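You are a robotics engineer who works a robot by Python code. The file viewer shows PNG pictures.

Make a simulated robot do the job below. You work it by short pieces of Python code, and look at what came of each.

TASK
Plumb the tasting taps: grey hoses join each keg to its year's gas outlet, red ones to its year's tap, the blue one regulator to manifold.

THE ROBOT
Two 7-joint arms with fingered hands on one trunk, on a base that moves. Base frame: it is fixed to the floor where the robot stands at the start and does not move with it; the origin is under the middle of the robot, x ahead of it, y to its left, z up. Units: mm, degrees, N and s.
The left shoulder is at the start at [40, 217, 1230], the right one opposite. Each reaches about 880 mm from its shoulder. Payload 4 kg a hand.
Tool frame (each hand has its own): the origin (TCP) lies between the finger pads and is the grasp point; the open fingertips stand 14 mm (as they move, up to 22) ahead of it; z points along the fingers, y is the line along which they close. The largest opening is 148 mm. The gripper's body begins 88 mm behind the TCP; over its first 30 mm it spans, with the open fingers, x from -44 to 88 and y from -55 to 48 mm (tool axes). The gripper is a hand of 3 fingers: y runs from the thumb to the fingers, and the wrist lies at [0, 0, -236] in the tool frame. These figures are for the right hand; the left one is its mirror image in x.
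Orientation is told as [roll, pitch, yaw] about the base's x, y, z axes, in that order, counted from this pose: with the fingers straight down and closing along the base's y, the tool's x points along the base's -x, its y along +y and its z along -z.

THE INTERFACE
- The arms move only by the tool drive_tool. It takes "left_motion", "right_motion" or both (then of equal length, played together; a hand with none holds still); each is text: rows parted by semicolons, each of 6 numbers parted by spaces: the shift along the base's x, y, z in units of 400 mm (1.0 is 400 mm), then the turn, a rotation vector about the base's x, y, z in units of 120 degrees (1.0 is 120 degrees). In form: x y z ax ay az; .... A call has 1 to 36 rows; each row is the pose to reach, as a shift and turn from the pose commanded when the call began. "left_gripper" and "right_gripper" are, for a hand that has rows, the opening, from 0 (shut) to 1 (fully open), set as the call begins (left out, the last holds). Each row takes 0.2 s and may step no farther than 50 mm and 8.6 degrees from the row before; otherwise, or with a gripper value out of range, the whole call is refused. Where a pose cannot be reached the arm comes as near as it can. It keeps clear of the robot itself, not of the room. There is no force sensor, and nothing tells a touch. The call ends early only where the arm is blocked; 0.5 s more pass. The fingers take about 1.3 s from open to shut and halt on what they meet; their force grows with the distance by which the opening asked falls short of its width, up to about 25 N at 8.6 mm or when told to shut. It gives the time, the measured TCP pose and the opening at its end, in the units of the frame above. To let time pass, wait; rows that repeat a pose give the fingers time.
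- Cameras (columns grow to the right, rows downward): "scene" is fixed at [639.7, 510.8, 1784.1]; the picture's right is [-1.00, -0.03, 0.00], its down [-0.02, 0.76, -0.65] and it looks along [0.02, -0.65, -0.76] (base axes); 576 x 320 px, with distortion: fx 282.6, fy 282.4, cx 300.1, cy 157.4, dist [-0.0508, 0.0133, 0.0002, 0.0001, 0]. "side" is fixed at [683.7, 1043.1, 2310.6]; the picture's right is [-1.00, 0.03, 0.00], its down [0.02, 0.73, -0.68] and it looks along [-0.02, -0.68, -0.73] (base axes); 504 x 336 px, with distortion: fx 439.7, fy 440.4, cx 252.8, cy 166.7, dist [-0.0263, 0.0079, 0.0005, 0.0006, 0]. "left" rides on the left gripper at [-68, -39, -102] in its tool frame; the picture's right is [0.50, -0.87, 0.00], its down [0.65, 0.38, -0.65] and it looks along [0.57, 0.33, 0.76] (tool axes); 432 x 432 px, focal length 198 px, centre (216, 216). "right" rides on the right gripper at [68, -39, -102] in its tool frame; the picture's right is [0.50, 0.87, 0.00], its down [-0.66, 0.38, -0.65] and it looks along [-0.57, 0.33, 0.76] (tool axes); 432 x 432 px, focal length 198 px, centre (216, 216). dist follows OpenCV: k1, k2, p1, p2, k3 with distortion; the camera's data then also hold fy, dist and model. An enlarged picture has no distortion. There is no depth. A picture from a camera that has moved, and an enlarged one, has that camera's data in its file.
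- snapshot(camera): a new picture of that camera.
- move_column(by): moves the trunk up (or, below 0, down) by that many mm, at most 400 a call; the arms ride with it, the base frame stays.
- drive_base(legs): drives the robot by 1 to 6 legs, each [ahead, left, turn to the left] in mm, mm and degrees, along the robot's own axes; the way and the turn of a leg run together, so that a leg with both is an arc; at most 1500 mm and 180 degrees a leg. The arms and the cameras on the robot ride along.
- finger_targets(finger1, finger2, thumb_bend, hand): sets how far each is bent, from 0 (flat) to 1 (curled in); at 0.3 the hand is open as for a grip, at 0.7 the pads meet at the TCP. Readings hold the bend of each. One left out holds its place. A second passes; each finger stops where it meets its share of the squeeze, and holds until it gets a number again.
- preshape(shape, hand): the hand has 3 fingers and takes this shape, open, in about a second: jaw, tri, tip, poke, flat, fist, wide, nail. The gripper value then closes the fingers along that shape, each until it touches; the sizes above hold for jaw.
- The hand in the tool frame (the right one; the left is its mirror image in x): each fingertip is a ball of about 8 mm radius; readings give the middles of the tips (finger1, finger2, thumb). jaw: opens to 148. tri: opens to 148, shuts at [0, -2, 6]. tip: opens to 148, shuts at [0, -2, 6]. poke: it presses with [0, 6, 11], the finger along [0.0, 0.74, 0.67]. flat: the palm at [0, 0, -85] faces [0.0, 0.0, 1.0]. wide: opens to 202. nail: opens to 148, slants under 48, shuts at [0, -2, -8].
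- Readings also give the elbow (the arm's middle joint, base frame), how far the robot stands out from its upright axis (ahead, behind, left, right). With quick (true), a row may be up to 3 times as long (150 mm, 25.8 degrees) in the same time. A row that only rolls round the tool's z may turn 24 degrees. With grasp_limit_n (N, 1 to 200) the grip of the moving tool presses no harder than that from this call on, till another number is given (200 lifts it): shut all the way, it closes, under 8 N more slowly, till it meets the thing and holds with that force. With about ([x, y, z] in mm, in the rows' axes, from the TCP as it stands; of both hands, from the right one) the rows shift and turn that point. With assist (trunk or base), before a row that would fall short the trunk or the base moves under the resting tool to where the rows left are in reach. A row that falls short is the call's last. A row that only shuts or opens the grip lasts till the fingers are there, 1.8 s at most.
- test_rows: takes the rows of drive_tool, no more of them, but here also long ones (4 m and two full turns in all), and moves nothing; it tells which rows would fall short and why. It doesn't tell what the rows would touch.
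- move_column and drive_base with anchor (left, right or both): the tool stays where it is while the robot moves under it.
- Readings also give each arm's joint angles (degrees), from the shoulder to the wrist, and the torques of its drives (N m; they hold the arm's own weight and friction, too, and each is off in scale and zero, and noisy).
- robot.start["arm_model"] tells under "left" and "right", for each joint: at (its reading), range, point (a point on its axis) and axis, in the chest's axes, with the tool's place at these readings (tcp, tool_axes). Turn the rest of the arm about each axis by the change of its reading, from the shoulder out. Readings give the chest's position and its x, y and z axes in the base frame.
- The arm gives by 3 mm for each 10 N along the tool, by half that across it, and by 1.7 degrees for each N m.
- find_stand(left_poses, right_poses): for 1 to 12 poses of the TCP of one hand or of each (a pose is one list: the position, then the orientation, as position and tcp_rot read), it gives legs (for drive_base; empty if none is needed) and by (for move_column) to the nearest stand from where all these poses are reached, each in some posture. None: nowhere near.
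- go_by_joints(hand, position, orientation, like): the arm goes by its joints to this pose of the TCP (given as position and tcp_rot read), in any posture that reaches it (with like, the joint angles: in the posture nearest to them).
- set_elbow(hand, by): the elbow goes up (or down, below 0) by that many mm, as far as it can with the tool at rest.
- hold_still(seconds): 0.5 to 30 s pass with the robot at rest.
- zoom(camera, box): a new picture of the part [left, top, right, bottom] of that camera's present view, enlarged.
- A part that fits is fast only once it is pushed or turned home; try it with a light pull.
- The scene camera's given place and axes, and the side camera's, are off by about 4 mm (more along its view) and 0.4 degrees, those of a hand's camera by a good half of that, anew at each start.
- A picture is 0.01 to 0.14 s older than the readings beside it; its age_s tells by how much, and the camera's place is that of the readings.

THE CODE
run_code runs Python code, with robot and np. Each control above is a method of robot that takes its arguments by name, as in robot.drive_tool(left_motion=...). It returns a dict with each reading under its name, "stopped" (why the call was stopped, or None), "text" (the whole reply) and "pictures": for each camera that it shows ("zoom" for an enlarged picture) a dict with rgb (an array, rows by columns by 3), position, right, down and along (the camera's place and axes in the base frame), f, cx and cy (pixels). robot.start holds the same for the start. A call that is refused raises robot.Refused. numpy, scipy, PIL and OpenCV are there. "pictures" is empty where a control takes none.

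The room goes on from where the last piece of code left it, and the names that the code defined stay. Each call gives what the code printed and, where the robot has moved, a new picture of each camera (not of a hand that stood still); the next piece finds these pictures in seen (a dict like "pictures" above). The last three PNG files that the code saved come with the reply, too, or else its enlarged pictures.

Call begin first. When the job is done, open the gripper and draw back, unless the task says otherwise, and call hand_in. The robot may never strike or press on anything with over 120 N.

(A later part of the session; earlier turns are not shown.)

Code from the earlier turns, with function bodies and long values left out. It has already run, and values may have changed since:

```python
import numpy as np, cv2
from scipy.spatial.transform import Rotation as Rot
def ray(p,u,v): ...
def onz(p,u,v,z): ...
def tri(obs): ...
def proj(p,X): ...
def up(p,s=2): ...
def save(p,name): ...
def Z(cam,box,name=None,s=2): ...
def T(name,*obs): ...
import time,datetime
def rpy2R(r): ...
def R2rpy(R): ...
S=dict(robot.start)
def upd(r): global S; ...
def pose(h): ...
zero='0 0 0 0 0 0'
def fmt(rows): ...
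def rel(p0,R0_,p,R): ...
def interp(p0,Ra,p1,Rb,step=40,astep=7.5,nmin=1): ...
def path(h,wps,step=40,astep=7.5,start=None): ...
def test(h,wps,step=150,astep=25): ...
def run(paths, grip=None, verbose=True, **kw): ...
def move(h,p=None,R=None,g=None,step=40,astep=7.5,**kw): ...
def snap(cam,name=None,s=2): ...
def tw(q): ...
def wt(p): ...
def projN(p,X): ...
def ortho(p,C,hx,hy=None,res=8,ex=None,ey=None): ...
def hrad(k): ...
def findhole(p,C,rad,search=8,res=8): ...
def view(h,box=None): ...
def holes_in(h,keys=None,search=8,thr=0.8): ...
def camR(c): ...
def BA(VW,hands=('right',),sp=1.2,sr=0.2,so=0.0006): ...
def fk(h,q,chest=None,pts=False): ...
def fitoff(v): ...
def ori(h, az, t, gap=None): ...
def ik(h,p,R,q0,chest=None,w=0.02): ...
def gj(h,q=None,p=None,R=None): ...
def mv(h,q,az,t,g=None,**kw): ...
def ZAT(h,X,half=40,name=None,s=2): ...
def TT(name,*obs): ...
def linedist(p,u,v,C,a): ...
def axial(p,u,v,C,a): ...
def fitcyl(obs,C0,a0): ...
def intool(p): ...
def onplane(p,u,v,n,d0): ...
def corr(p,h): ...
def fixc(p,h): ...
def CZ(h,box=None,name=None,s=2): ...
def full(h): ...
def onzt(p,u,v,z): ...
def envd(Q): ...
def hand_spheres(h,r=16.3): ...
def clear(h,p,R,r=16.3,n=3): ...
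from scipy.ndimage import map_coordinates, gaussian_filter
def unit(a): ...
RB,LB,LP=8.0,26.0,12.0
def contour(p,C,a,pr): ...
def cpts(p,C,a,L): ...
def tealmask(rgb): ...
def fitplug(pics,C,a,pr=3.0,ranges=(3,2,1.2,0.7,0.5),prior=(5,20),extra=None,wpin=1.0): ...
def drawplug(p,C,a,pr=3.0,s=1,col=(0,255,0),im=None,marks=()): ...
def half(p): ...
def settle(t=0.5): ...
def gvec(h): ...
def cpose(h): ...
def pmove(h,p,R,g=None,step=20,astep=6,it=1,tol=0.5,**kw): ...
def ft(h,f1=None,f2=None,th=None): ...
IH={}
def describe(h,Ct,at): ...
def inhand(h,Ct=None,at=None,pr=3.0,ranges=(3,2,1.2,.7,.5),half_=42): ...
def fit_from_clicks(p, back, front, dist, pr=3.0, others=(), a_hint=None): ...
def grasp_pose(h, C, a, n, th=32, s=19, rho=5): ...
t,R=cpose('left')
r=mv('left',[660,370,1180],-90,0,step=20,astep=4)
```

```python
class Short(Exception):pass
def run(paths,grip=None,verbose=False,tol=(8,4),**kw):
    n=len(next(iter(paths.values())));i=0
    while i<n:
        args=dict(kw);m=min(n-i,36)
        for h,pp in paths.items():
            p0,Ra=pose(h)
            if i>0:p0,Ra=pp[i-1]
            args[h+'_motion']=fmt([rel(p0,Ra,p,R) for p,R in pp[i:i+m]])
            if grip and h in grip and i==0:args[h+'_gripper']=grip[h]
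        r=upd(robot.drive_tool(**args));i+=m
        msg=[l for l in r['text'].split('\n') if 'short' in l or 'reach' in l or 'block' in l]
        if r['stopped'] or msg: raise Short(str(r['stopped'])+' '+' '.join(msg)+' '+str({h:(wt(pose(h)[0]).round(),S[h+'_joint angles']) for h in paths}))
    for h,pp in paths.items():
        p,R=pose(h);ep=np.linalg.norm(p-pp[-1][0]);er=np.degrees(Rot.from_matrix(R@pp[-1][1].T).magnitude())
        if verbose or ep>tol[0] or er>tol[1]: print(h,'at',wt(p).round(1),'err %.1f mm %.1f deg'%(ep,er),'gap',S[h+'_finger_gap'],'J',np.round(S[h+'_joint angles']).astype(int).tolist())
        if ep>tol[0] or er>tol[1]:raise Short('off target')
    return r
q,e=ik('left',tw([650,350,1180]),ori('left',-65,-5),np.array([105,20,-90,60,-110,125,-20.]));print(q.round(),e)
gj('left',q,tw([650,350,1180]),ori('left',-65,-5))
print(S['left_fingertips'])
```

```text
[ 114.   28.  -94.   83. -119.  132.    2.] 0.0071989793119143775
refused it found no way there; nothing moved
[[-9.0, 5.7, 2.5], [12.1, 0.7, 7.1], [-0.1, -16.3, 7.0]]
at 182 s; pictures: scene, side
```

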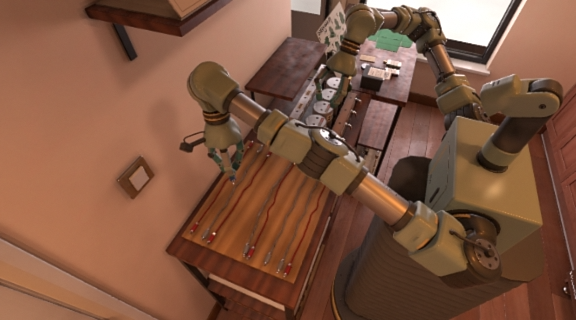

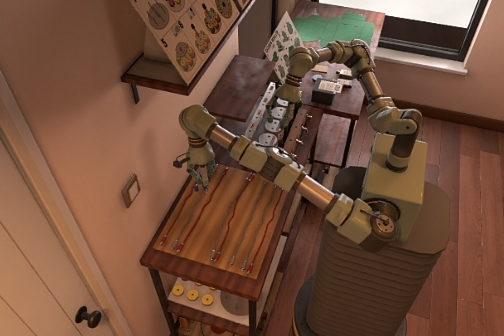

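```python
q0=np.array(S['left_joint angles'])
for j4 in(2,10,20,30,40,60):
    q=q0.copy();q[3]=j4;p,R,PP,_=fk('left',q,pts=True);print(j4,np.linalg.norm(PP[5]-PP[1]).round(1),wt(p).round())
for q in([109,5,-112,35,-135,150,-45],[109,0,-112,20,-140,150,-55],[109,-4,-112,12,-144,155,-60]):
    p,R=fk('left',q);print(wt(p).round(),R2rpy(R).round())
    if gj('left',q):break
```

```text
2 644.0 [ 745.  345. 1199.]
10 645.8 [ 740.  325. 1188.]
20 643.9 [ 728.  301. 1173.]
30 637.1 [ 713.  280. 1157.]
40 625.5 [ 694.  263. 1142.]
60 588.5 [ 646.  241. 1113.]
[ 728.  366. 1149.] [ 15. -15.  60.]
None [ 729.  367. 1149.] [109.5, 6.9, -110.5, 39.1, -135.2, 149.8, -42.1]
at 187 s; pictures: scene, left, side
```

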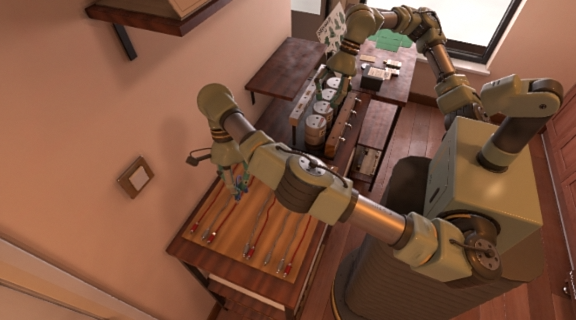

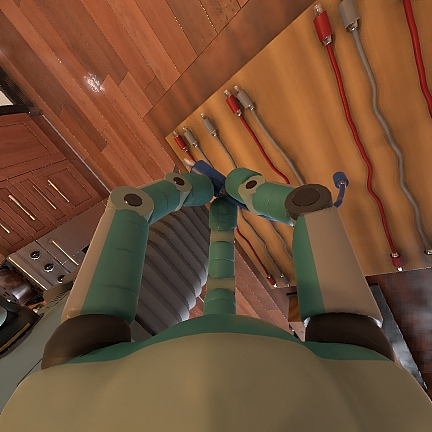

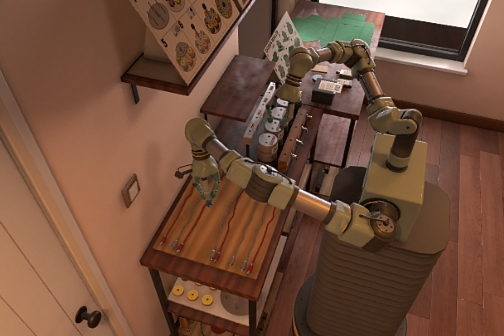

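```python
def shoulder(h): return np.array(S['chest position'])+np.array(S['chest axes']).T@[35,217 if h=='left' else -217,0]
def wreach(h,p,R): return np.linalg.norm(p-236*R[:,2]-shoulder(h))
_run0=run
def run(paths,grip=None,minclear=None,**kw):
    for h,pp in paths.items():
        w=max(wreach(h,p,R) for p,R in pp)
        if w>622 and w>wreach(h,*pose(h))+3: raise Short('%s: wrist reach %.0f'%(h,w))
    return _run0(paths,grip,**kw)
def J(h): return np.round(S[h+'_joint angles']).astype(int).tolist()
mv('left',[650,380,1180],-90,0,step=20,astep=4,verbose=True)
mv('right',[620,90,1170],80,30,g=50/148,verbose=True)
settle(2)
pr1=CZ('right',None,'a');pl1=full('left');ps1=ZAT('side',tw([680,250,1100]),60,'b')
```

```text
left at [ 649.5  380.6 1180.7] err 1.1 mm 0.3 deg gap 8.6 J [110, 35, -86, 87, -124, 134, -25]
right at [ 618.5   90.4 1168.3] err 2.3 mm 0.3 deg gap 48.8 J [116, 42, -99, 105, -82, 76, 19]
at 195 s; pictures: scene, right, left, side, a.png, b.png
```

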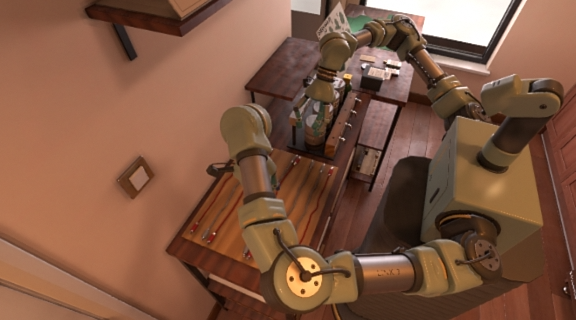

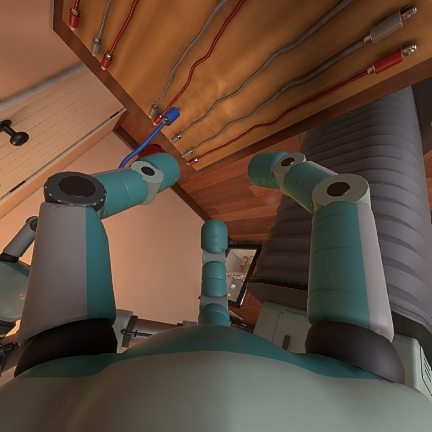

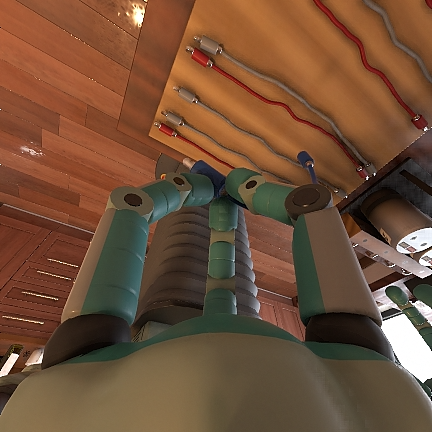

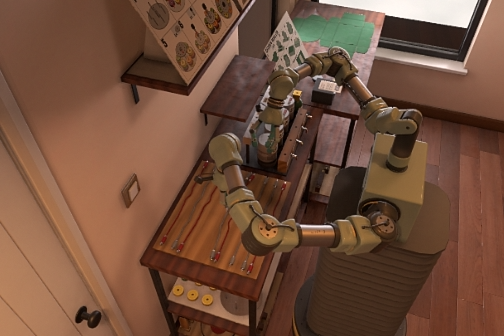

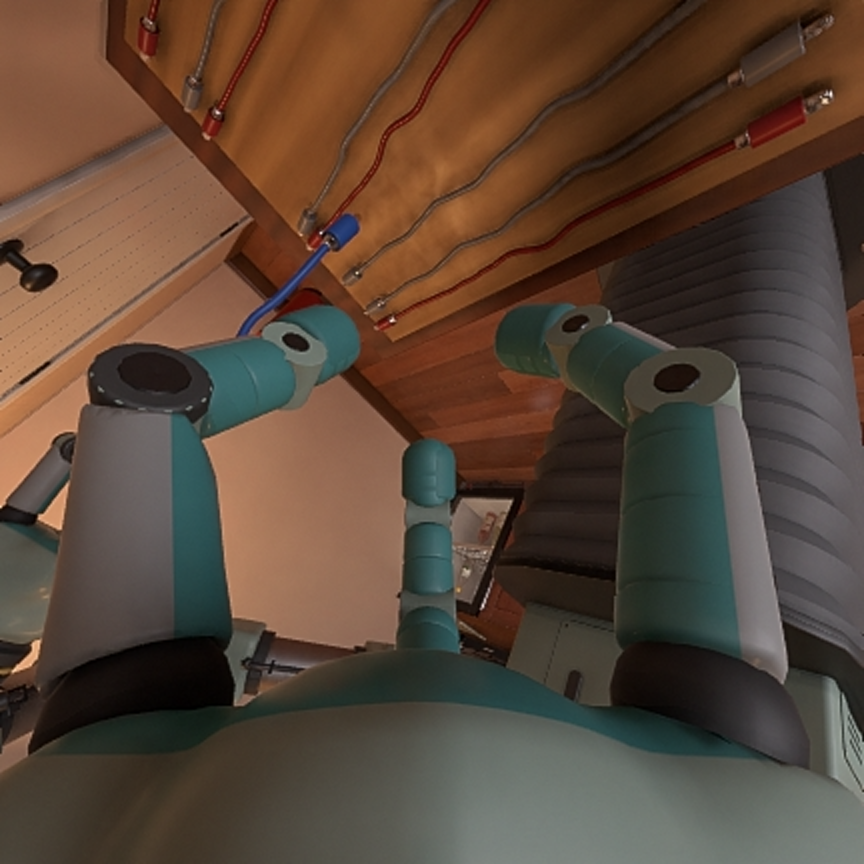

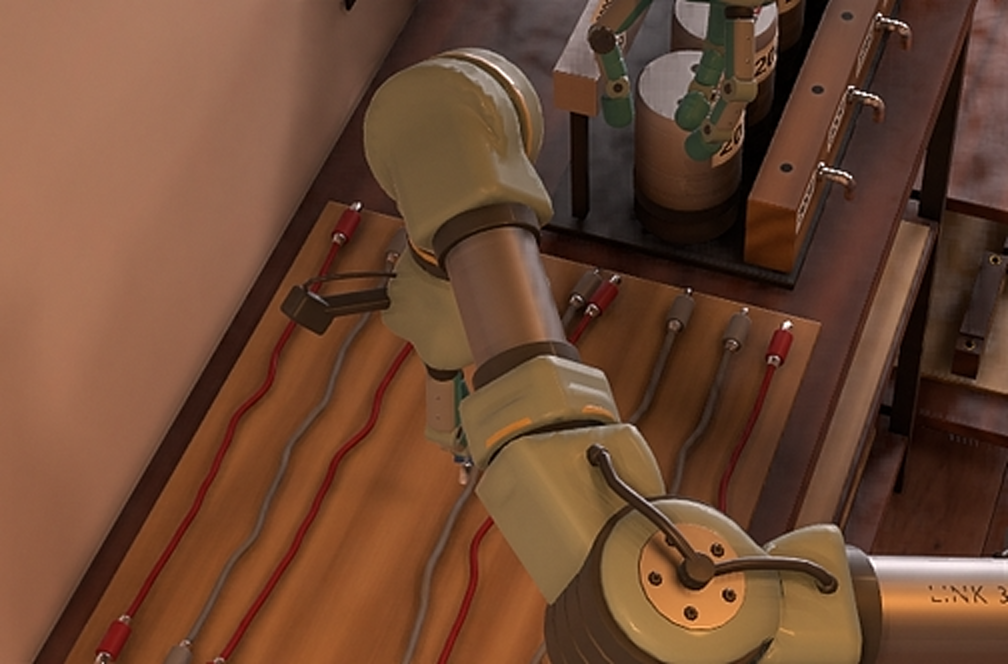

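```python
X=TT('body',(pr1,343,231),(pl1,305,159));Xb=TT('ferrule',(pr1,331,243),(pl1,309,167))
z1=ZAT('right',X,30,None,s=1);z2=ZAT('left',X,30,None,s=1)
a0=unit(X-Xb);C7,a7,nn=fitplug([z1,z2],X+13*a0,a0,ranges=(4,3,2,1.2,.7,.5));print(wt(C7).round(1),wt(a7).round(3),nn)
save(np.hstack([drawplug(z1,C7,a7),drawplug(z2,C7,a7)]),'a')
```

```text
body [ 671.9  242.1 1013.1] [0.3, 0.3]
ferrule [ 670.3  240.  1031.3] [0.9, 0.9]
[ 671.8  242.7 1002.4] [ 0.024  0.117 -0.993] [19, 41]
at 195 s; pictures: a.png
```

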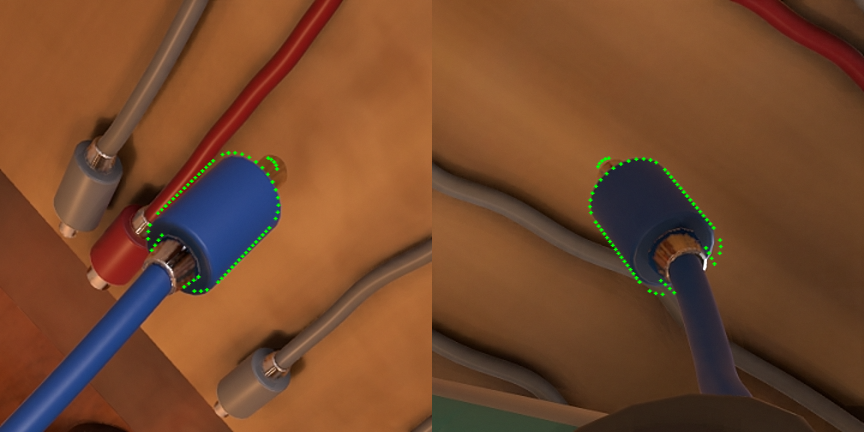

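```python
pg,Rg,ng=grasp_pose('right',C7,a7,tw([0.1,1,0]),th=30,s=19,rho=2);print(wt(pg),clear('right',pg,Rg,33))
print(pmove('right',pg-50*ng,Rg,g=44/148))
ims=[];Cc,ac=C7,a7
for i in range(5):
    z1=ZAT('right',C7-13*a7,40,None,s=1);Cc,ac,nn=fitplug([z1],Cc,ac,ranges=(4,3,2,1.2,.7,.5));print(S['t'],wt(Cc).round(1),wt(ac).round(3),nn);ims.append(drawplug(z1,Cc,ac));settle(0.7)
save(np.hstack(ims[:4]),'a')
```

```text
[ 670.84706574  235.70119587 1021.56186067] [('board', 122.5), ('table', 128.5), ('man', 178.0)]
(np.float64(2.2962418447000728), np.float64(0.18700054933437027), None)
199.1 [ 672.8  242.6 1000.5] [ 0.008 -0.023 -1.   ] [33]
200.4 [ 672.6  242.8 1000.4] [ 0.002 -0.024 -1.   ] [32]
201.1 [ 672.7  243.  1000.4] [ 0.009 -0.023 -1.   ] [31]
202.3 [ 672.7  242.9 1000.5] [ 0.007 -0.021 -1.   ] [33]
203.1 [ 672.7  242.7 1000.5] [ 0.    -0.024 -1.   ] [34]
at 204 s; pictures: scene, right, side, a.png
```

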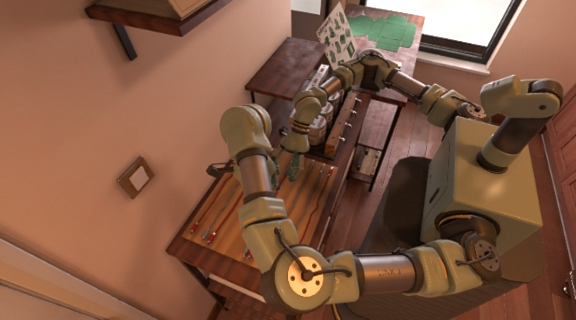

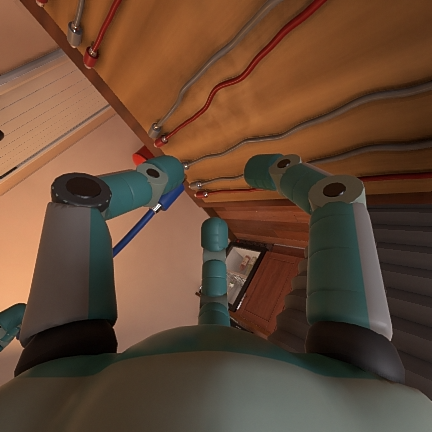

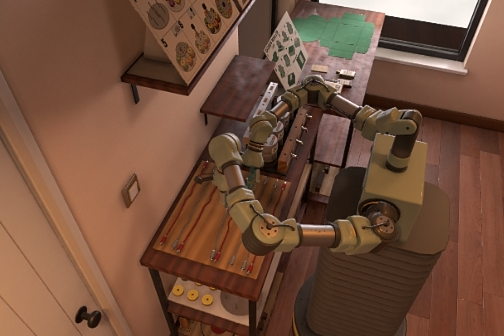

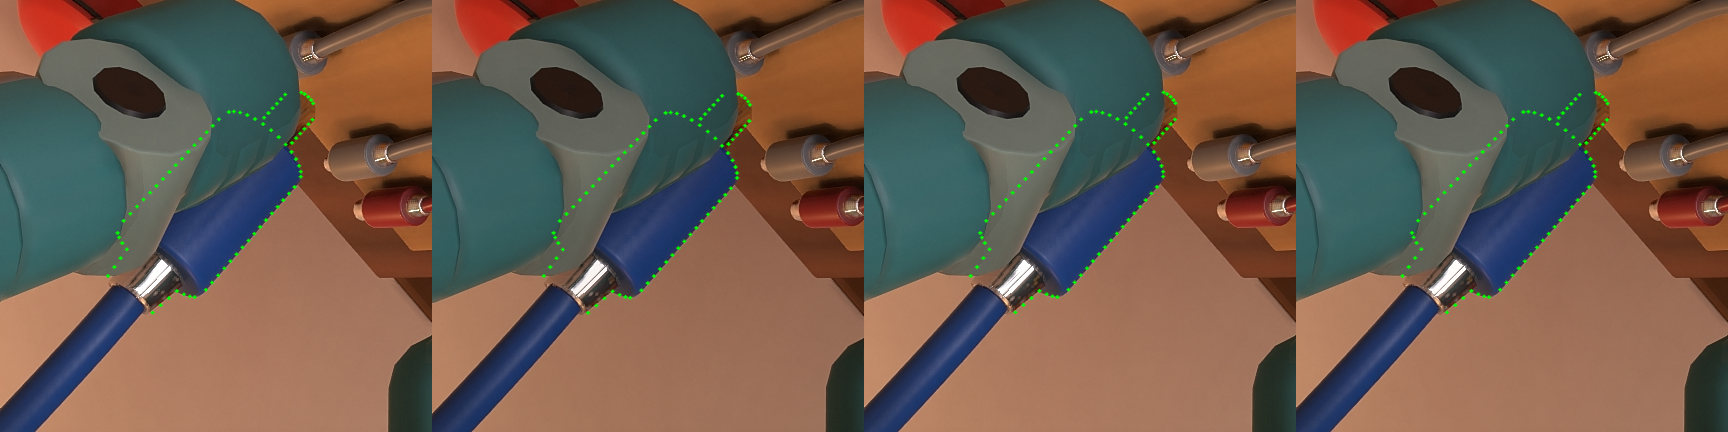

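```python
pg,Rg,ng=grasp_pose('right',Cc,ac,tw([0.1,1,0]),th=32,s=20,rho=2)
print(pmove('right',pg,Rg,step=12,it=2));print(wt(cpose('right')[0]-pg))
t,R=cpose('right');IH['right']=(R.T@(Cc-t),R.T@ac);ims=[]
im,_=inhand('right');ims.append(im)
r=upd(robot.drive_tool(right_motion=zero,right_gripper=0.0,grasp_limit_n=4));print(S['t'],S['right_finger_gap'],S['right_fingertips'])
im,_=inhand('right');ims.append(im)
settle(1.5);print(S['t'],S['right_finger_gap'],S['right_fingertips'])
im,_=inhand('right');ims.append(im)
settle(5);print(S['t'],S['right_finger_gap'],S['right_fingertips'])
im,_=inhand('right');ims.append(im)
save(np.hstack(ims),'a')
```

```text
(np.float64(0.8718651622660725), np.float64(0.2554378634986043), None)
[-0.13044241  0.3934614   0.76702136]
inliers [62] right theta 32.3 side 0.9 s [ 0.3 24.6 24.3] d [28.3 25.5 30.1] rho 2.5 lat -1.9 tip [10.8  7.9 31.1]
209.4 14.6 [[10.3, 5.9, 4.7], [-14.5, 7.1, 5.0], [-0.2, -15.0, 6.7]]
inliers [18] right theta 49.2 side 3.2 s [ 5.4 21.7 18.2] d [12.1 13.3 13.1] rho 5.2 lat 0.0 tip [15.6  7.1 25.2]
210.9 15.2 [[10.3, 5.9, 4.7], [-12.6, 7.9, 5.5], [-0.2, -15.0, 6.7]]
inliers [18] right theta 41.9 side -6.5 s [ 5.3 15.7 18.2] d [12.1 16.6 10.3] rho 3.0 lat 3.0 tip [12.7  7.3 25.6]
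215.9 14.5 [[11.4, 4.5, 5.4], [-13.3, 7.3, 4.7], [-0.2, -15.0, 6.7]]
inliers [17] right theta 33.1 side -11.3 s [ 4.3 12.7 16. ] d [11.2 19.4  9.4] rho 0.6 lat 5.1 tip [10.5  5.5 25.1]
at 216 s; pictures: scene, right, side, a.png
```

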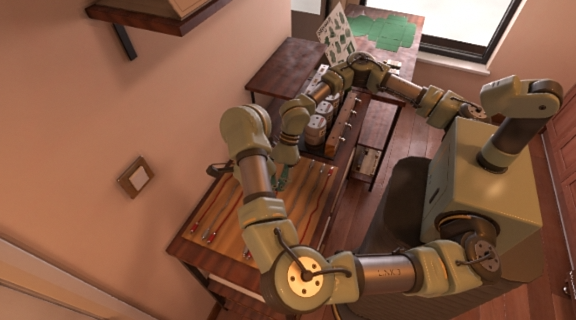

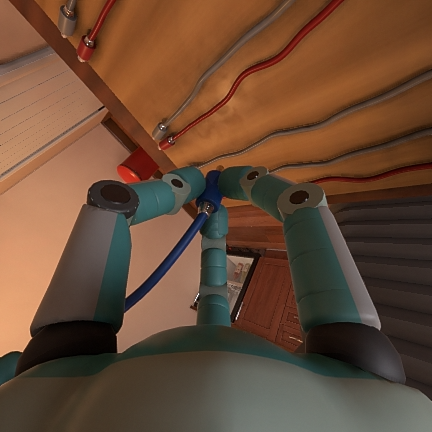

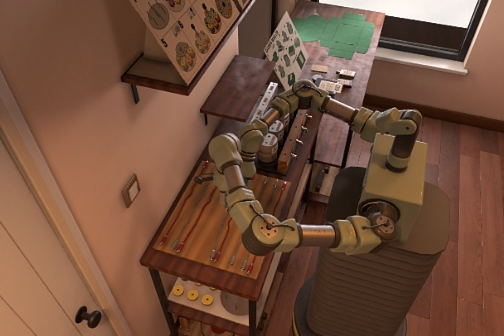

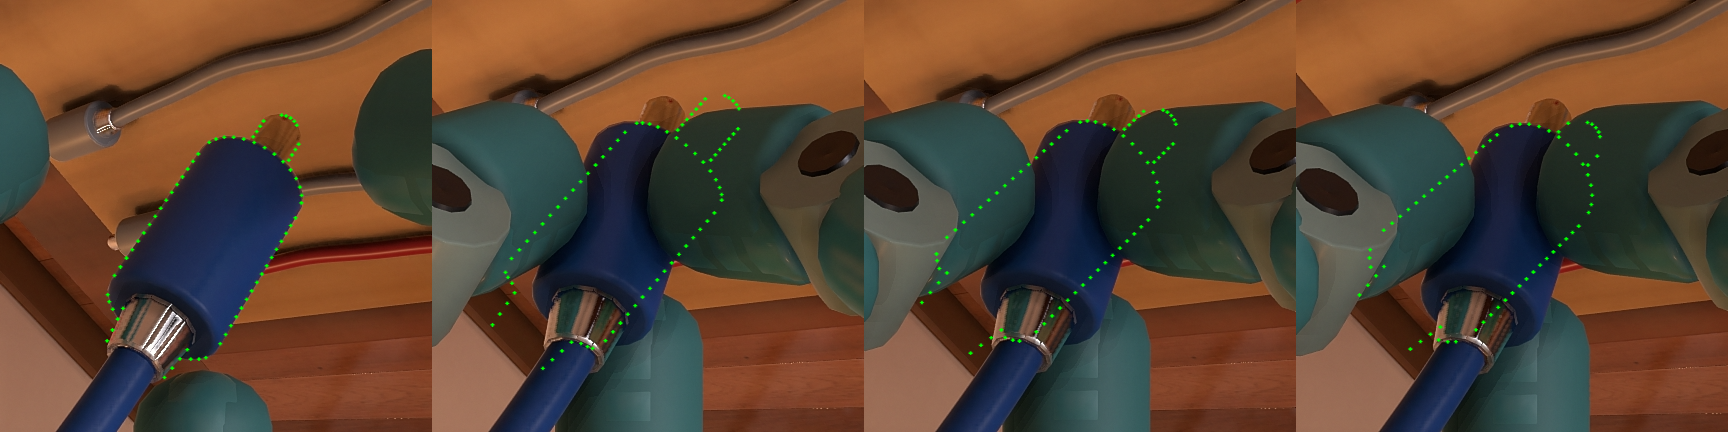

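```python
def colmask(rgb,col):
    f=rgb.astype(np.float32)+4;r,g,b=f[...,0],f[...,1],f[...,2]
    if col=='blue':return (b>r*1.15)&(b>g*1.08)
    if col=='red':return (r>g*2.5)&(g<b*1.3)
    return (r<b*1.75)&(r>g*1.02)&(r<g*1.4)&(g>b*0.95)&(r<185)
def batch_contour(p,C,a,pr):
    o=p['position'];oc=o-C;ax=(oc*a).sum(1,keepdims=True);w=oc-ax*a;d=np.linalg.norm(w,axis=1,keepdims=True);e=w/d;n=np.cross(a,e)
    al=np.arccos(np.minimum(RB/d,1));one=np.ones_like(al);beh=(ax<0)*1.;behb=(ax<-LB)*1.
    Ss=[];Rr=[];Ph=[];K=[];Wt=[]
    def add(s,r,ph,k,wt_=1.):Ss.append(s*one);Rr.append(r*one);Ph.append(ph*one);K.append(k);Wt.append(wt_*one)
    s0=0.8+np.maximum(0,-ax/d)*np.sqrt(RB**2-pr**2)
    for sg in(1,-1):
        for s in np.linspace(-2,-LB+2,9):add(s,RB,sg*al,0)
        for s in(3,5.5,8,10):add(s,pr,sg*np.pi/2,0,(s>s0)*1.)
        for s in(-LB-2,-LB-4,-LB-6):add(s,5.0+(s+LB)/7.5*0.9,sg*np.pi/2,0,.7)
    for ph in np.linspace(-1.25,1.25,8):
        add(-.15,RB-.15,ph+np.pi*(1-beh),1);add(-LB+.15,RB-.15,ph+np.pi*behb,1,1. if abs(ph)>.7 else (1-behb))
        add(-LB-7.5,4.1,ph,1,.5);add(-LB,5.0,ph,1,.6*behb)
    for ph in(-.7,0,.7):add(LP-.3,pr-1.2,ph+np.pi*(1-beh),1,(0.8+np.maximum(0,-ax/d)*(RB-pr)<LP)*1.)
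    for s in(-3,-8,-13,-18,-23):
        for ph in(-1.05,0,1.05):add(s,RB,ph,2)
    Ss,Rr,Ph,Wt=[np.hstack(x) for x in(Ss,Rr,Ph,Wt)];K=np.array(K)
    rad=np.cos(Ph)[...,None]*e[:,None]+np.sin(Ph)[...,None]*n[:,None];tan=-np.sin(Ph)[...,None]*e[:,None]+np.cos(Ph)[...,None]*n[:,None]
    X=C[:,None]+Ss[...,None]*a[:,None]+Rr[...,None]*rad;Tn=np.where((K==1)[None,:,None],tan,a[:,None]+0*tan)
    uv=projN(p,X);t=projN(p,X+.1*Tn)-uv;t/=np.linalg.norm(t,axis=-1,keepdims=True)+1e-9
    return uv,np.stack([-t[...,1],t[...,0]],-1),K,Wt
def gsearch(pics,C0,a0,col,pr,sp=4.,sa=12.,N=900,iters=12,seed=0,cost=None):
    rs=np.random.default_rng(seed);a0=unit(a0);b1=unit(np.cross(a0,[.3,.5,.8]));b2=np.cross(a0,b1);M0=np.array(C0)-15*a0
    pre=[]
    for p in pics:
        sc=p['f']/((M0-p['position'])@p['along']);im=np.log(p['rgb'].astype(np.float32)+15);im=im+1.6*(im-im.mean(-1,keepdims=True))
        tm=cv2.dilate(tealmask(p['rgb']),np.ones((int(sc*.8)|1,)*2,np.uint8))>0
        im=gaussian_filter(im,(max(.8,.12*sc),)*2+(0,));gy,gx=np.gradient(im,axis=(0,1));Jxx,Jxy,Jyy=(gx*gx).sum(-1),(gx*gy).sum(-1),(gy*gy).sum(-1)
        mag=np.sqrt(Jxx+Jyy)*sc;wv=np.minimum(1,mag/1.0)/np.maximum(Jxx+Jyy,1e-9)*(~tm);Tq=np.stack([(Jxx-Jyy)*wv,2*Jxy*wv],-1)
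        cm=np.where(colmask(p['rgb'],col),1.,np.where(tm,0.3,-1.)).astype(np.float32);pre.append((sc,Tq,cm,tm.astype(np.float32),{}))
    def poses(x):
        a=a0+np.radians(x[:,3:4])*b1+np.radians(x[:,4:5])*b2;a/=np.linalg.norm(a,axis=1,keepdims=True);return M0+x[:,:3]+15*a,a
    def score(x,sig):
        C,a=poses(x);tot=0
        for p,(sc,Tq,cm,tm,cache) in zip(pics,pre):
            if sig not in cache:cache[sig]=(gaussian_filter(Tq,(sig*sc,sig*sc,0))*np.sqrt(1+(sig/.22)**2),gaussian_filter(cm,max(sig*sc*.5,.5)))
            T_,c_=cache[sig];uv,nn,K,Wt=batch_contour(p,C,a,pr);h_,w_=cm.shape
            ins=(uv[...,0]>0)&(uv[...,0]<w_-1)&(uv[...,1]>0)&(uv[...,1]<h_-1);i=np.clip(np.rint(uv[...,1]),0,h_-1).astype(int);j=np.clip(np.rint(uv[...,0]),0,w_-1).astype(int)
            v=T_[i,j,0]*(nn[...,0]**2-nn[...,1]**2)+T_[i,j,1]*2*nn[...,0]*nn[...,1];v=np.clip(v,-.2,1)+.15*tm[i,j]
            tot=tot+((v*Wt*ins)[:,K<2]).sum(1)+(0.8 if col!='grey' else .5)*(c_[i,j]*ins)[:,K==2].sum(1)
        tot=tot-.7*((x[:,:3]/sp)**2).sum(1)-.7*((x[:,3:]/sa)**2).sum(1)
        if cost:tot=tot-cost(C,a)
        return tot
    sd=np.array([sp]*3+[sa]*2);x=rs.normal(size=(N*3,5))*sd
    for it in range(iters):
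        sig=[1.2,1.2,.8,.8,.8,.5,.5,.5,.3,.3,.2,.2][min(it,11)];s=score(x,sig);el=x[np.argsort(-s)[:max(12,60-6*it)]]
        if it==iters-1:break
        cov=np.cov(el.T)*.35+np.diag(np.array([1,1,1,4,4])**2*(sig*.35)**2)
        x=np.vstack([el,el[rs.integers(len(el),size=N)]+rs.multivariate_normal(np.zeros(5),cov,size=N)])
    C,a=poses(el[:1]);return C[0],a[0],float(s.max())
PR={'blue':3.0,'grey':3.0,'red':4.0}
def gfit(pics,C0,a0,col,sp=4.,sa=12.,seeds=2,cost=None,extra=None):
    res=[gsearch(pics,C0,a0,col,PR[col],sp,sa,seed=s,cost=cost) for s in range(seeds)];C,a,s=max(res,key=lambda r:r[2])
    C,a,n=fitplug(pics,C,a,PR[col],ranges=(.8,.5),prior=(2,6),extra=extra);return C,a,(round(s,1),n)
HOLD={'left':'blue','right':'blue'}
def inhand(h,Ct=None,at=None,sp=3.,sa=12.,half_=42,other=None,quiet=False):
    if Ct is None:Ct,at=IH[h]
    col=HOLD[h];t,R=cpose(h);p=ZAT(h,t+R@(Ct-11*at),half_,None,s=1);t,R=p['tcp'];pics=[p]
    if other:pics.append(ZAT(other,t+R@(Ct-8*at),36,None,s=1))
    C,a,n=gfit(pics,t+R@Ct,R@at,col,sp,sa);Ct=R.T@(C-t);at=R.T@a;IH[h]=(Ct,at)
    if not quiet:print(n,end=' ');describe(h,Ct,at)
    return np.hstack([cv2.resize(drawplug(q,C,a,PR[col]),(q['rgb'].shape[1]*432//q['rgb'].shape[0],432)) for q in pics]),pics
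g=gvec('right');at=np.array([0,0,1.])*np.cos(.4)-g*np.sin(.4);IH['right']=(np.array([0,0,6.])+2*g+16*at,at)
t0=time.time();im,_=inhand('right');print(time.time()-t0)
im2,_=inhand('right',other='left')
save(np.hstack([im,im2]),'a')
```

```text
(33.4, [30]) right theta 21.5 side 6.2 s [13.1 22.7 18. ] d [15.3 11.9 14.5] rho 3.9 lat -1.2 tip [ 7.4  1.8 34.4]
3.5487470626831055
(46.8, [11, 25]) right theta 20.3 side 3.8 s [13.4 21.9 18.3] d [14.1 15.1 12.2] rho 2.7 lat 1.7 tip [ 8.5  0.6 34.1]
at 216 s; pictures: a.png
```

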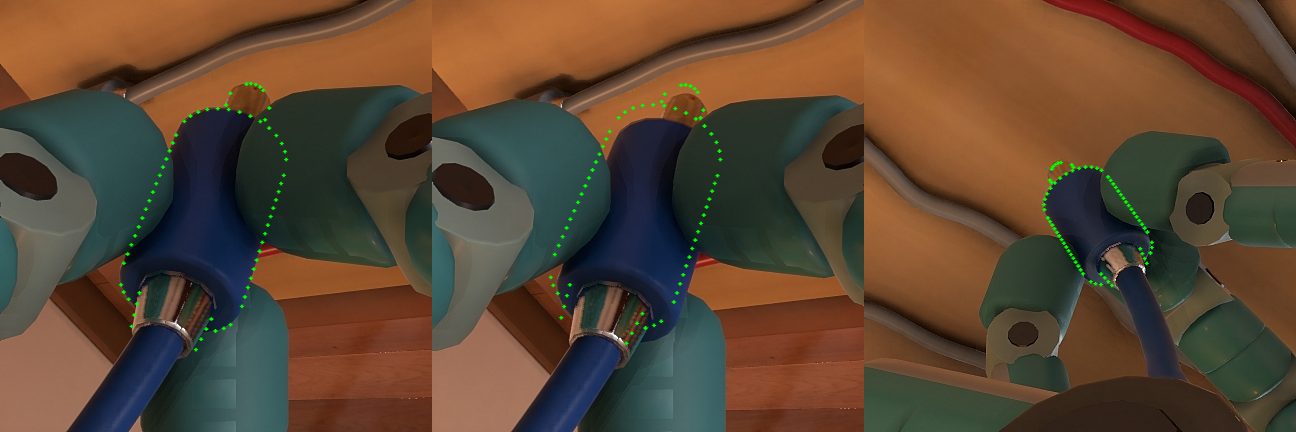

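```python
tr,Rr=cpose('right');Ct,at=IH['right']
Rn=ori('right',90,22);pn=tw([660,200,1120])
tl,Rl=cpose('left')
pa=path('right',[(pn,Rn)],10,3);n=len(pa);pb=interp(tl,Rl,tw([660,350,1150]),ori('left',-90,15),1000,1000,n)
run({'right':pa,'left':pb},verbose=True)
ft('left',0.6,0.6,0.6);ft('left',0.45,0.45,0.45)
pl1=CZ('left',None,'a',s=1)
im,_=inhand('right');save(im,'b')
```

```text
right at [ 661.6  200.6 1119.4] err 1.8 mm 0.2 deg gap 14.6 J [111, 18, -102, 85, -82, 79, 9]
left at [ 658.   348.3 1151.9] err 3.2 mm 0.4 deg gap 8.2 J [99, 38, -75, 89, -116, 121, -16]
None [0.6, 0.61, 0.6] r [26.6 25.3 25.7] [[-23.1, 13.2, 5.7], [21.8, 12.9, 6.6], [-0.2, -25.7, 5.6]]
None [0.45, 0.45, 0.45] r [54.6 53.4 53.4] [[-47.4, 27.0, 5.6], [46.2, 26.8, 5.8], [0.1, -53.4, 6.3]]
(31.5, [28]) right theta 30.0 side -0.1 s [11.9 22.9 23. ] d [13.9 12.1 15.5] rho 3.6 lat -1.5 tip [10.1  7.6 33.9]
at 222 s; pictures: scene, right, left, side, a.png, b.png
```

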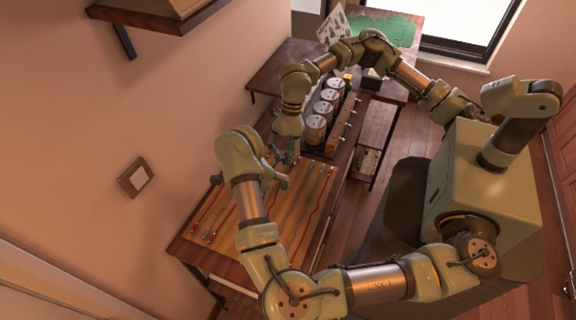

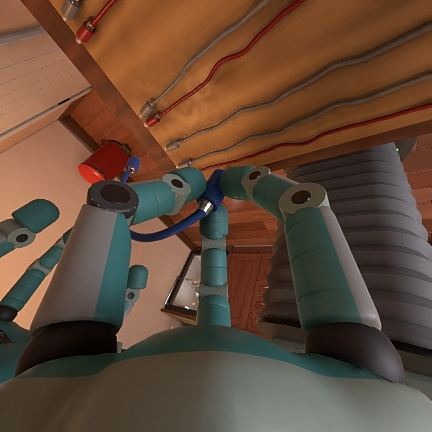

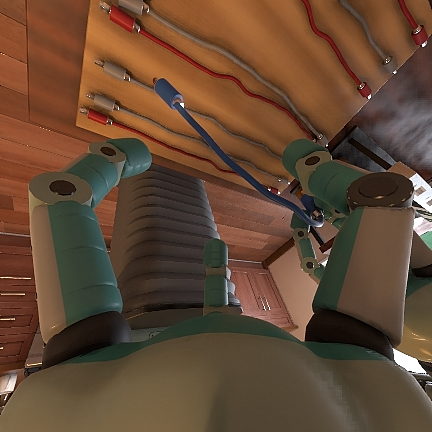

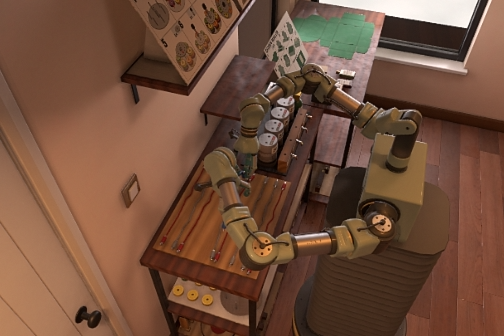

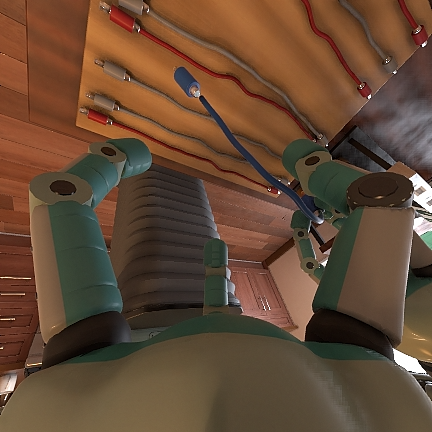

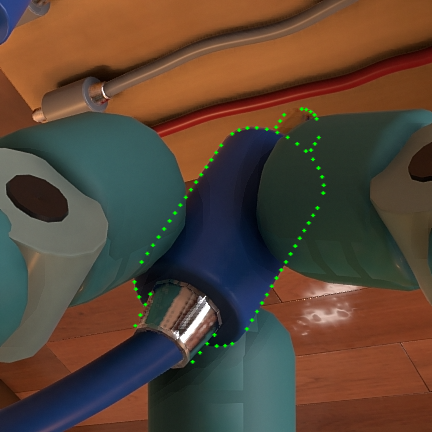

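```python
def blobs(p,col,minA=30):
    m=colmask(p['rgb'],col).astype(np.uint8);dt=cv2.distanceTransform(m,cv2.DIST_L2,5);return dt
for i in range(4):
    settle(2);pl1=full('left');dt=blobs(pl1,'blue');dt[180:]=0;j,i_=np.unravel_index(dt.argmax(),dt.shape);print(S['t'],i_,j,dt.max())
pl1=CZ('left',[i_-45,j-45,i_+45,j+45],None,s=1);pr1=CZ('right',[70,90,220,240],None,s=1)
save(np.hstack([pl1['rgb'],pr1['rgb']]),'a')
```

```text
226.3 182 84 7.0
228.5 190 93 6.3938
230.5 188 89 6.3968997
232.5 188 89 6.3968997
at 233 s; pictures: scene, side, a.png
```

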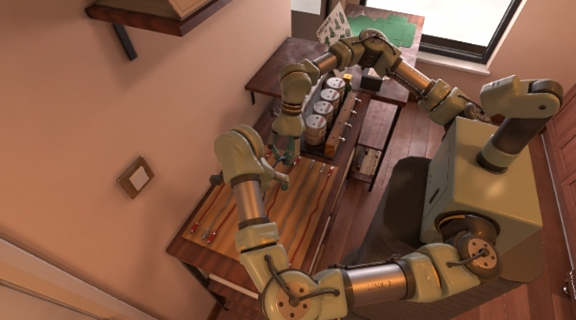

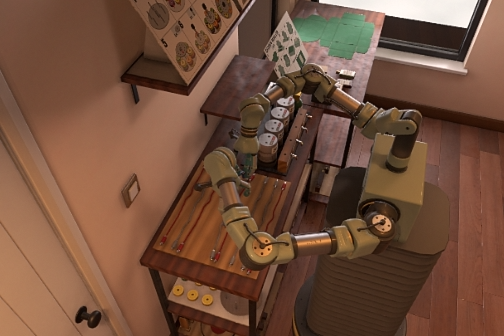

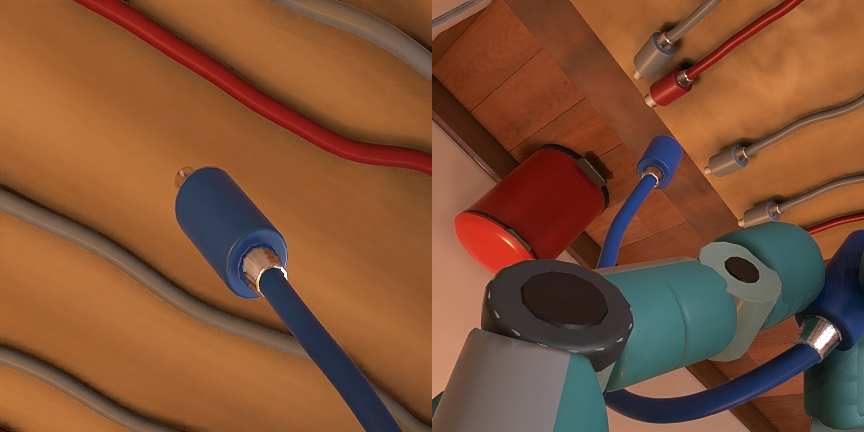

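```python
B=TT('back',(pl1,257,263),(pr1,656-432,173));F=TT('front',(pl1,203,195),(pr1,665-432,150));a0=unit(F-B)
C8,a8,nn=gfit([pl1],B+26*a0,a0,'blue');print(wt(C8).round(1),wt(a8).round(3),nn)
C9,a9,nn=gfit([pr1],B+26*a0,a0,'blue');print(wt(C9).round(1),wt(a9).round(3),nn)
C8,a8,nn=gfit([pl1,pr1],B+26*a0,a0,'blue');print(wt(C8).round(1),wt(a8).round(3),nn)
tr,Rr=cpose('right');dirn=tr-C8;dirn[2]=0
pg,Rg,ng=grasp_pose('left',C8,a8,dirn,th=32,s=19,rho=2);print(wt(pg),R2rpy(Rg),wt(Rg[:,2]),wt(cpose('left')[0]))
save(np.hstack([drawplug(pl1,C8,a8),drawplug(pr1,C8,a8)]),'a')
```

```text
back [ 679.3  346.1 1010.4] [0.0, 0.0]
front [681.4 356.9 986.8] [0.1, 0.1]
[679.8 355.1 983.8] [ 0.05   0.38  -0.924] (48.1, [54])
[680.1 358.2 985.1] [ 0.025  0.353 -0.935] (47.7, [24])
[680.6 355.9 988.1] [ 0.049  0.371 -0.927] (91.8, [48, 12])
[ 680.11824433  353.15706235 1008.0471324 ] [-5.32428103  8.48238078 32.74518651] [-0.01474822 -0.17309941 -0.98479393] [ 658.90345943  347.17997696 1151.43769752]
at 233 s; pictures: a.png
```

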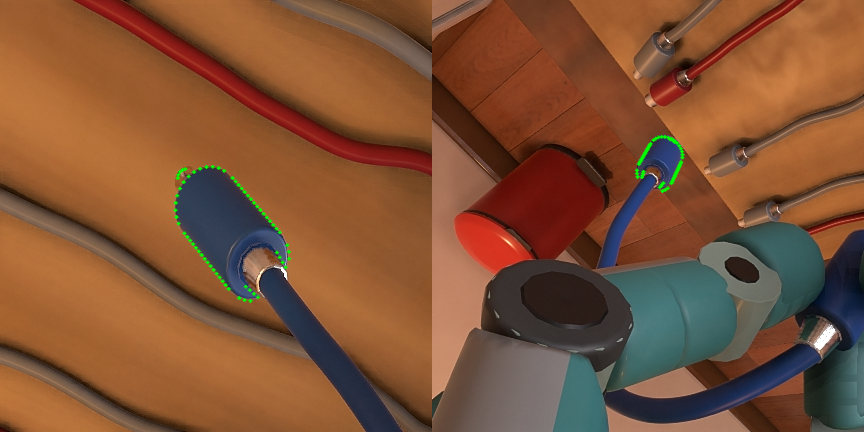

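```python
def close(h,force=4,wait=0.6):
    r=upd(robot.drive_tool(**{h+'_motion':zero,h+'_gripper':0.0,'grasp_limit_n':force}))
    if wait:settle(wait)
    print('gap',S[h+'_finger_gap'],S[h+'_fingertips'])
def opn(h,mm):
    r=upd(robot.drive_tool(**{h+'_motion':zero,h+'_gripper':mm/148}));return r
tl,Rl=cpose('left')
run({'left':path('left',[(tl+tw([10,70,0]),Rl),(pg-55*ng,Rg)],25,5)},grip={'left':46/148})
settle(1)
z1=ZAT('left',C8-13*a8,40,None,s=1);z2=ZAT('right',C8-13*a8,30,None,s=1);C9,a9,nn=gfit([z1,z2],C8,a8,'blue');print(wt(C9).round(1),wt(a9).round(3),nn)
pg,Rg,ng=grasp_pose('left',C9,a9,dirn,th=32,s=19,rho=2)
print(pmove('left',pg,Rg,step=12,it=1))
t,R=cpose('left');IH['left']=(R.T@(C9-t),R.T@a9);im0,_=inhand('left',sp=2,sa=5)
save(np.hstack([drawplug(z1,C9,a9),drawplug(z2,C9,a9),im0]),'a')
```

```text
[687.6 354.5 986.2] [ 0.061  0.359 -0.931] (68.4, [18, 46])
(np.float64(1.562601907460373), np.float64(0.180574008699291), None)
(19.5, [28]) left theta 25.2 side 4.9 s [ 2.  18.1 23.2] d [29.6 28.2 31.1] rho 1.4 lat 2.0 tip [-6.5  8.7 30.3]
at 238 s; pictures: scene, left, side, a.png
```

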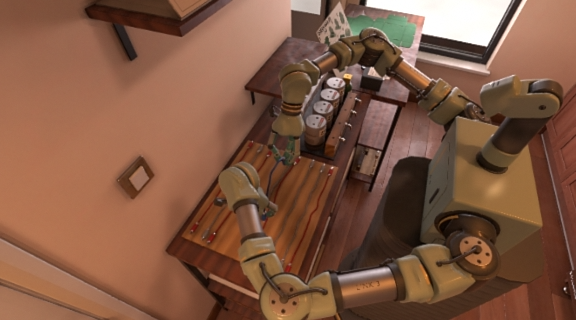

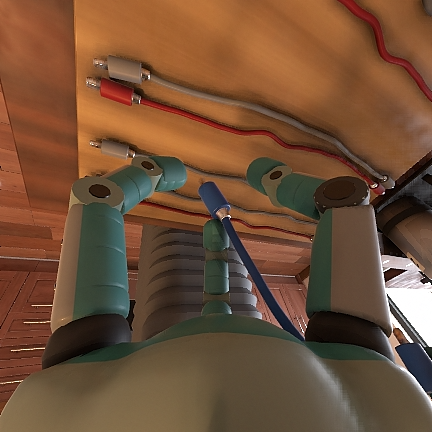

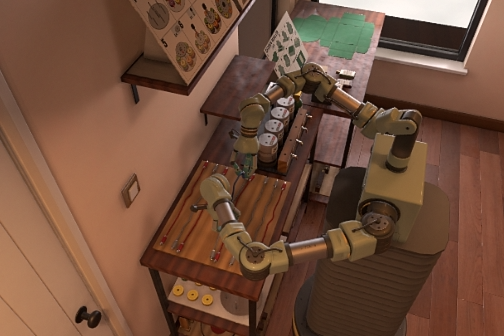

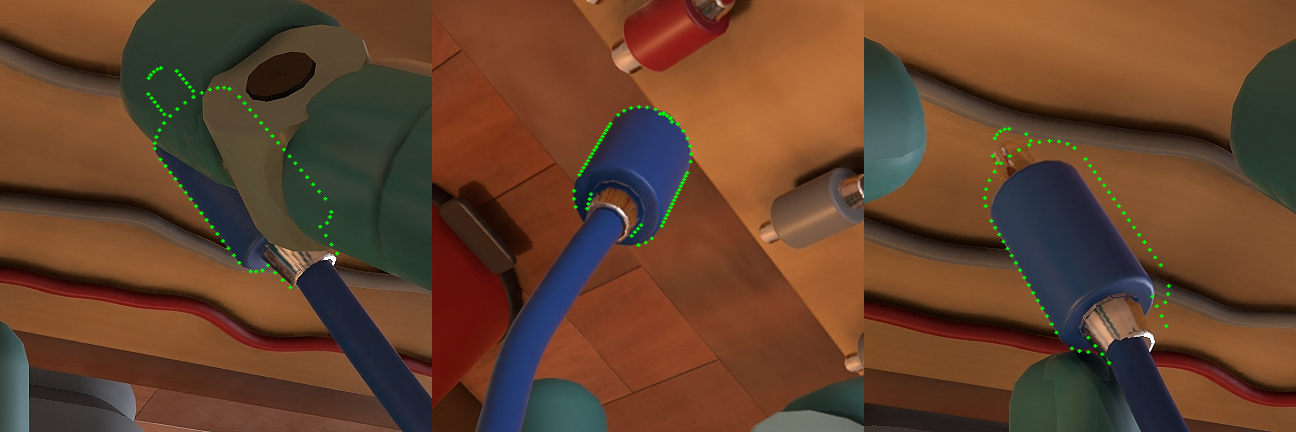

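```python
settle(5);ims=[]
for i in range(2):
    im0,_=inhand('left',sp=7,sa=8);ims.append(im0);settle(0.6)
save(np.hstack(ims),'a')
```

```text
(50.5, [55]) left theta 30.8 side -0.1 s [ 7.6 30.2 30.5] d [32.8 31.3 24.6] rho 6.8 lat -3.7 tip [-13.    3.2  38.9]
(46.3, [50]) left theta 29.8 side -2.4 s [12.8 35.8 33.9] d [43.1 40.  13.9] rho 15.9 lat -13.3 tip [-14.1  -9.6  46.7]
at 252 s; pictures: scene, side, a.png
```

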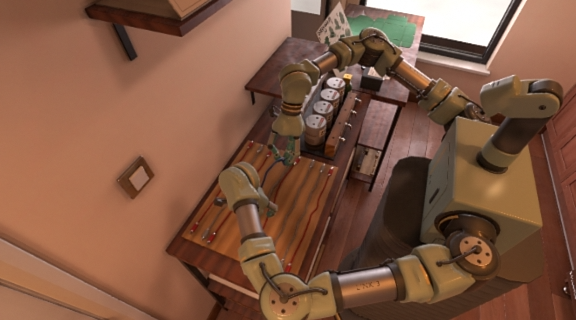

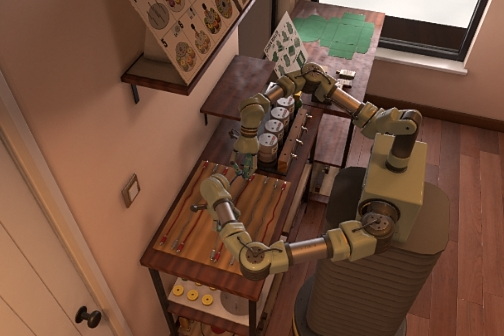

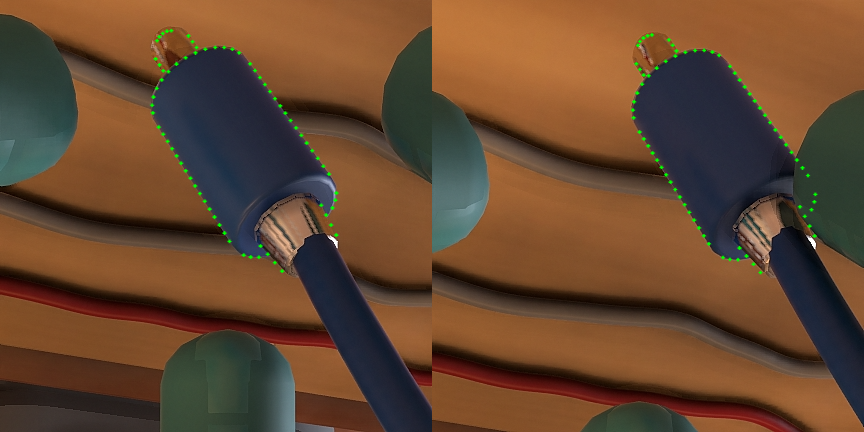

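```python
im,_=inhand('right');print(S['right_fingertips'],S['right_finger_gap']);im0,_=inhand('left',sp=7,sa=8)
save(np.hstack([im,im0,full('right')['rgb'],full('left')['rgb']]),'a')
```

```text
(28.7, [21]) right theta 36.8 side -4.0 s [14.2 24.7 25.2] d [13.9 14.  14.7] rho 6.4 lat -1.2 tip [11.1 10.7 34.6]
[[9.2, 4.9, 5.6], [-15.2, 8.6, 5.5], [0.6, -15.2, 6.0]] 15.1
(52.0, [59]) left theta 34.6 side -0.7 s [ 7.7 33.2 32.8] d [24.9 30.  30.2] rho -1.0 lat -0.1 tip [-18.9  10.2  35.7]
at 259 s; pictures: a.png
```

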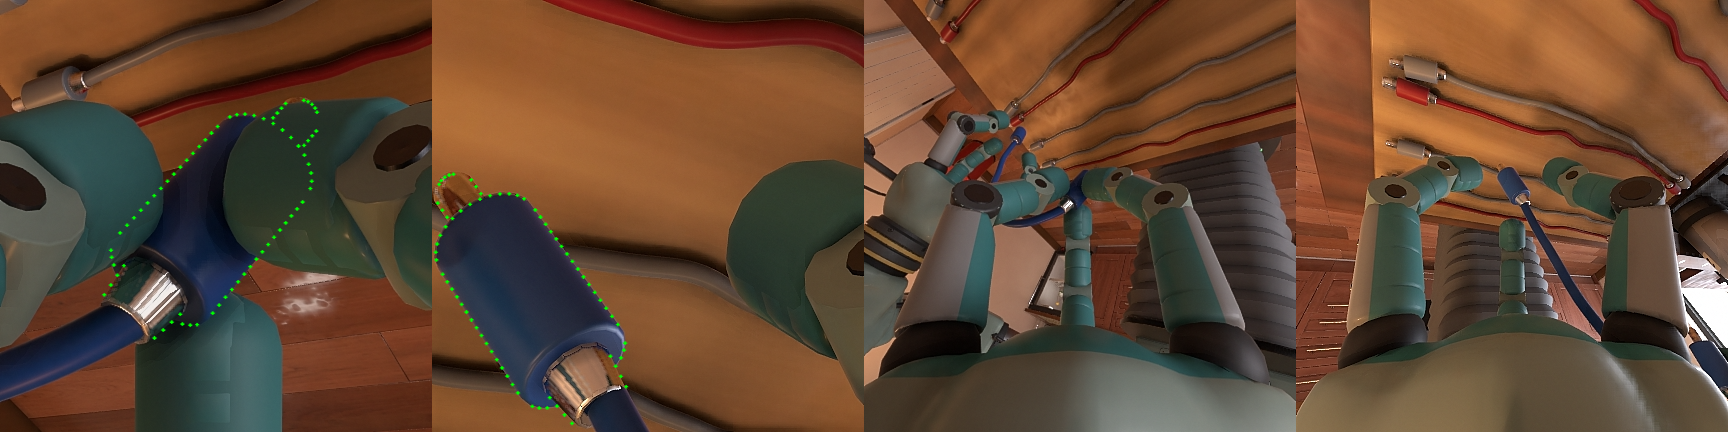

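```python
Ct,at=IH['left'];g=gvec('left');m=np.cross([0,0,1],g)
t,R=pose('left');sh=R@(11*at+3*g-3*m)
run({'left':path('left',[(t+sh,R)],10)},grip={'left':30/148})
close('left',5,0.3)
IH['left']=(np.array([0,0,6.])+2*g+15*unit(np.array([0,0,1.])*np.cos(.45)-g*np.sin(.45)),unit(np.array([0,0,1.])*np.cos(.45)-g*np.sin(.45)))
pl=ZAT('left',t+sh+R@[0,0,10],42,None,s=1);pr_=ZAT('right',pose('right')[0]+pose('right')[1]@[0,0,10],42,None,s=1)
def fit_in(h,p,sp=3.,sa=12.,quiet=False,others=()):
    Ct,at=IH[h];t,R=p['tcp'];col=HOLD[h];pics=[p]+list(others);C,a,n=gfit(pics,t+R@Ct,R@at,col,sp,sa);IH[h]=(R.T@(C-t),R.T@a)
    if not quiet:print(n,end=' ');describe(h,*IH[h])
    return np.hstack([cv2.resize(drawplug(q,C,a,PR[col]),(q['rgb'].shape[1]*432//q['rgb'].shape[0],432)) for q in pics])
save(np.hstack([fit_in('left',pl,5),fit_in('right',pr_)]),'a')
```

```text
Traceback (most recent call last):
  File "code60", line 5, in <module>
    close('left',5,0.3)
    ~~~~~^^^^^^^^^^^^^^
  File "code57", line 4, in close
    if wait:settle(wait)
            ~~~~~~^^^^^^
  File "code30", line 2, in settle
    def settle(t=0.5): upd(robot.hold_still(seconds=t))
                           ~~~~~~~~~~~~~~~~^^^^^^^^^^^
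Refused: 0.3 is not a number from 0.5 to 30
at 264 s; pictures: scene, left, side
```

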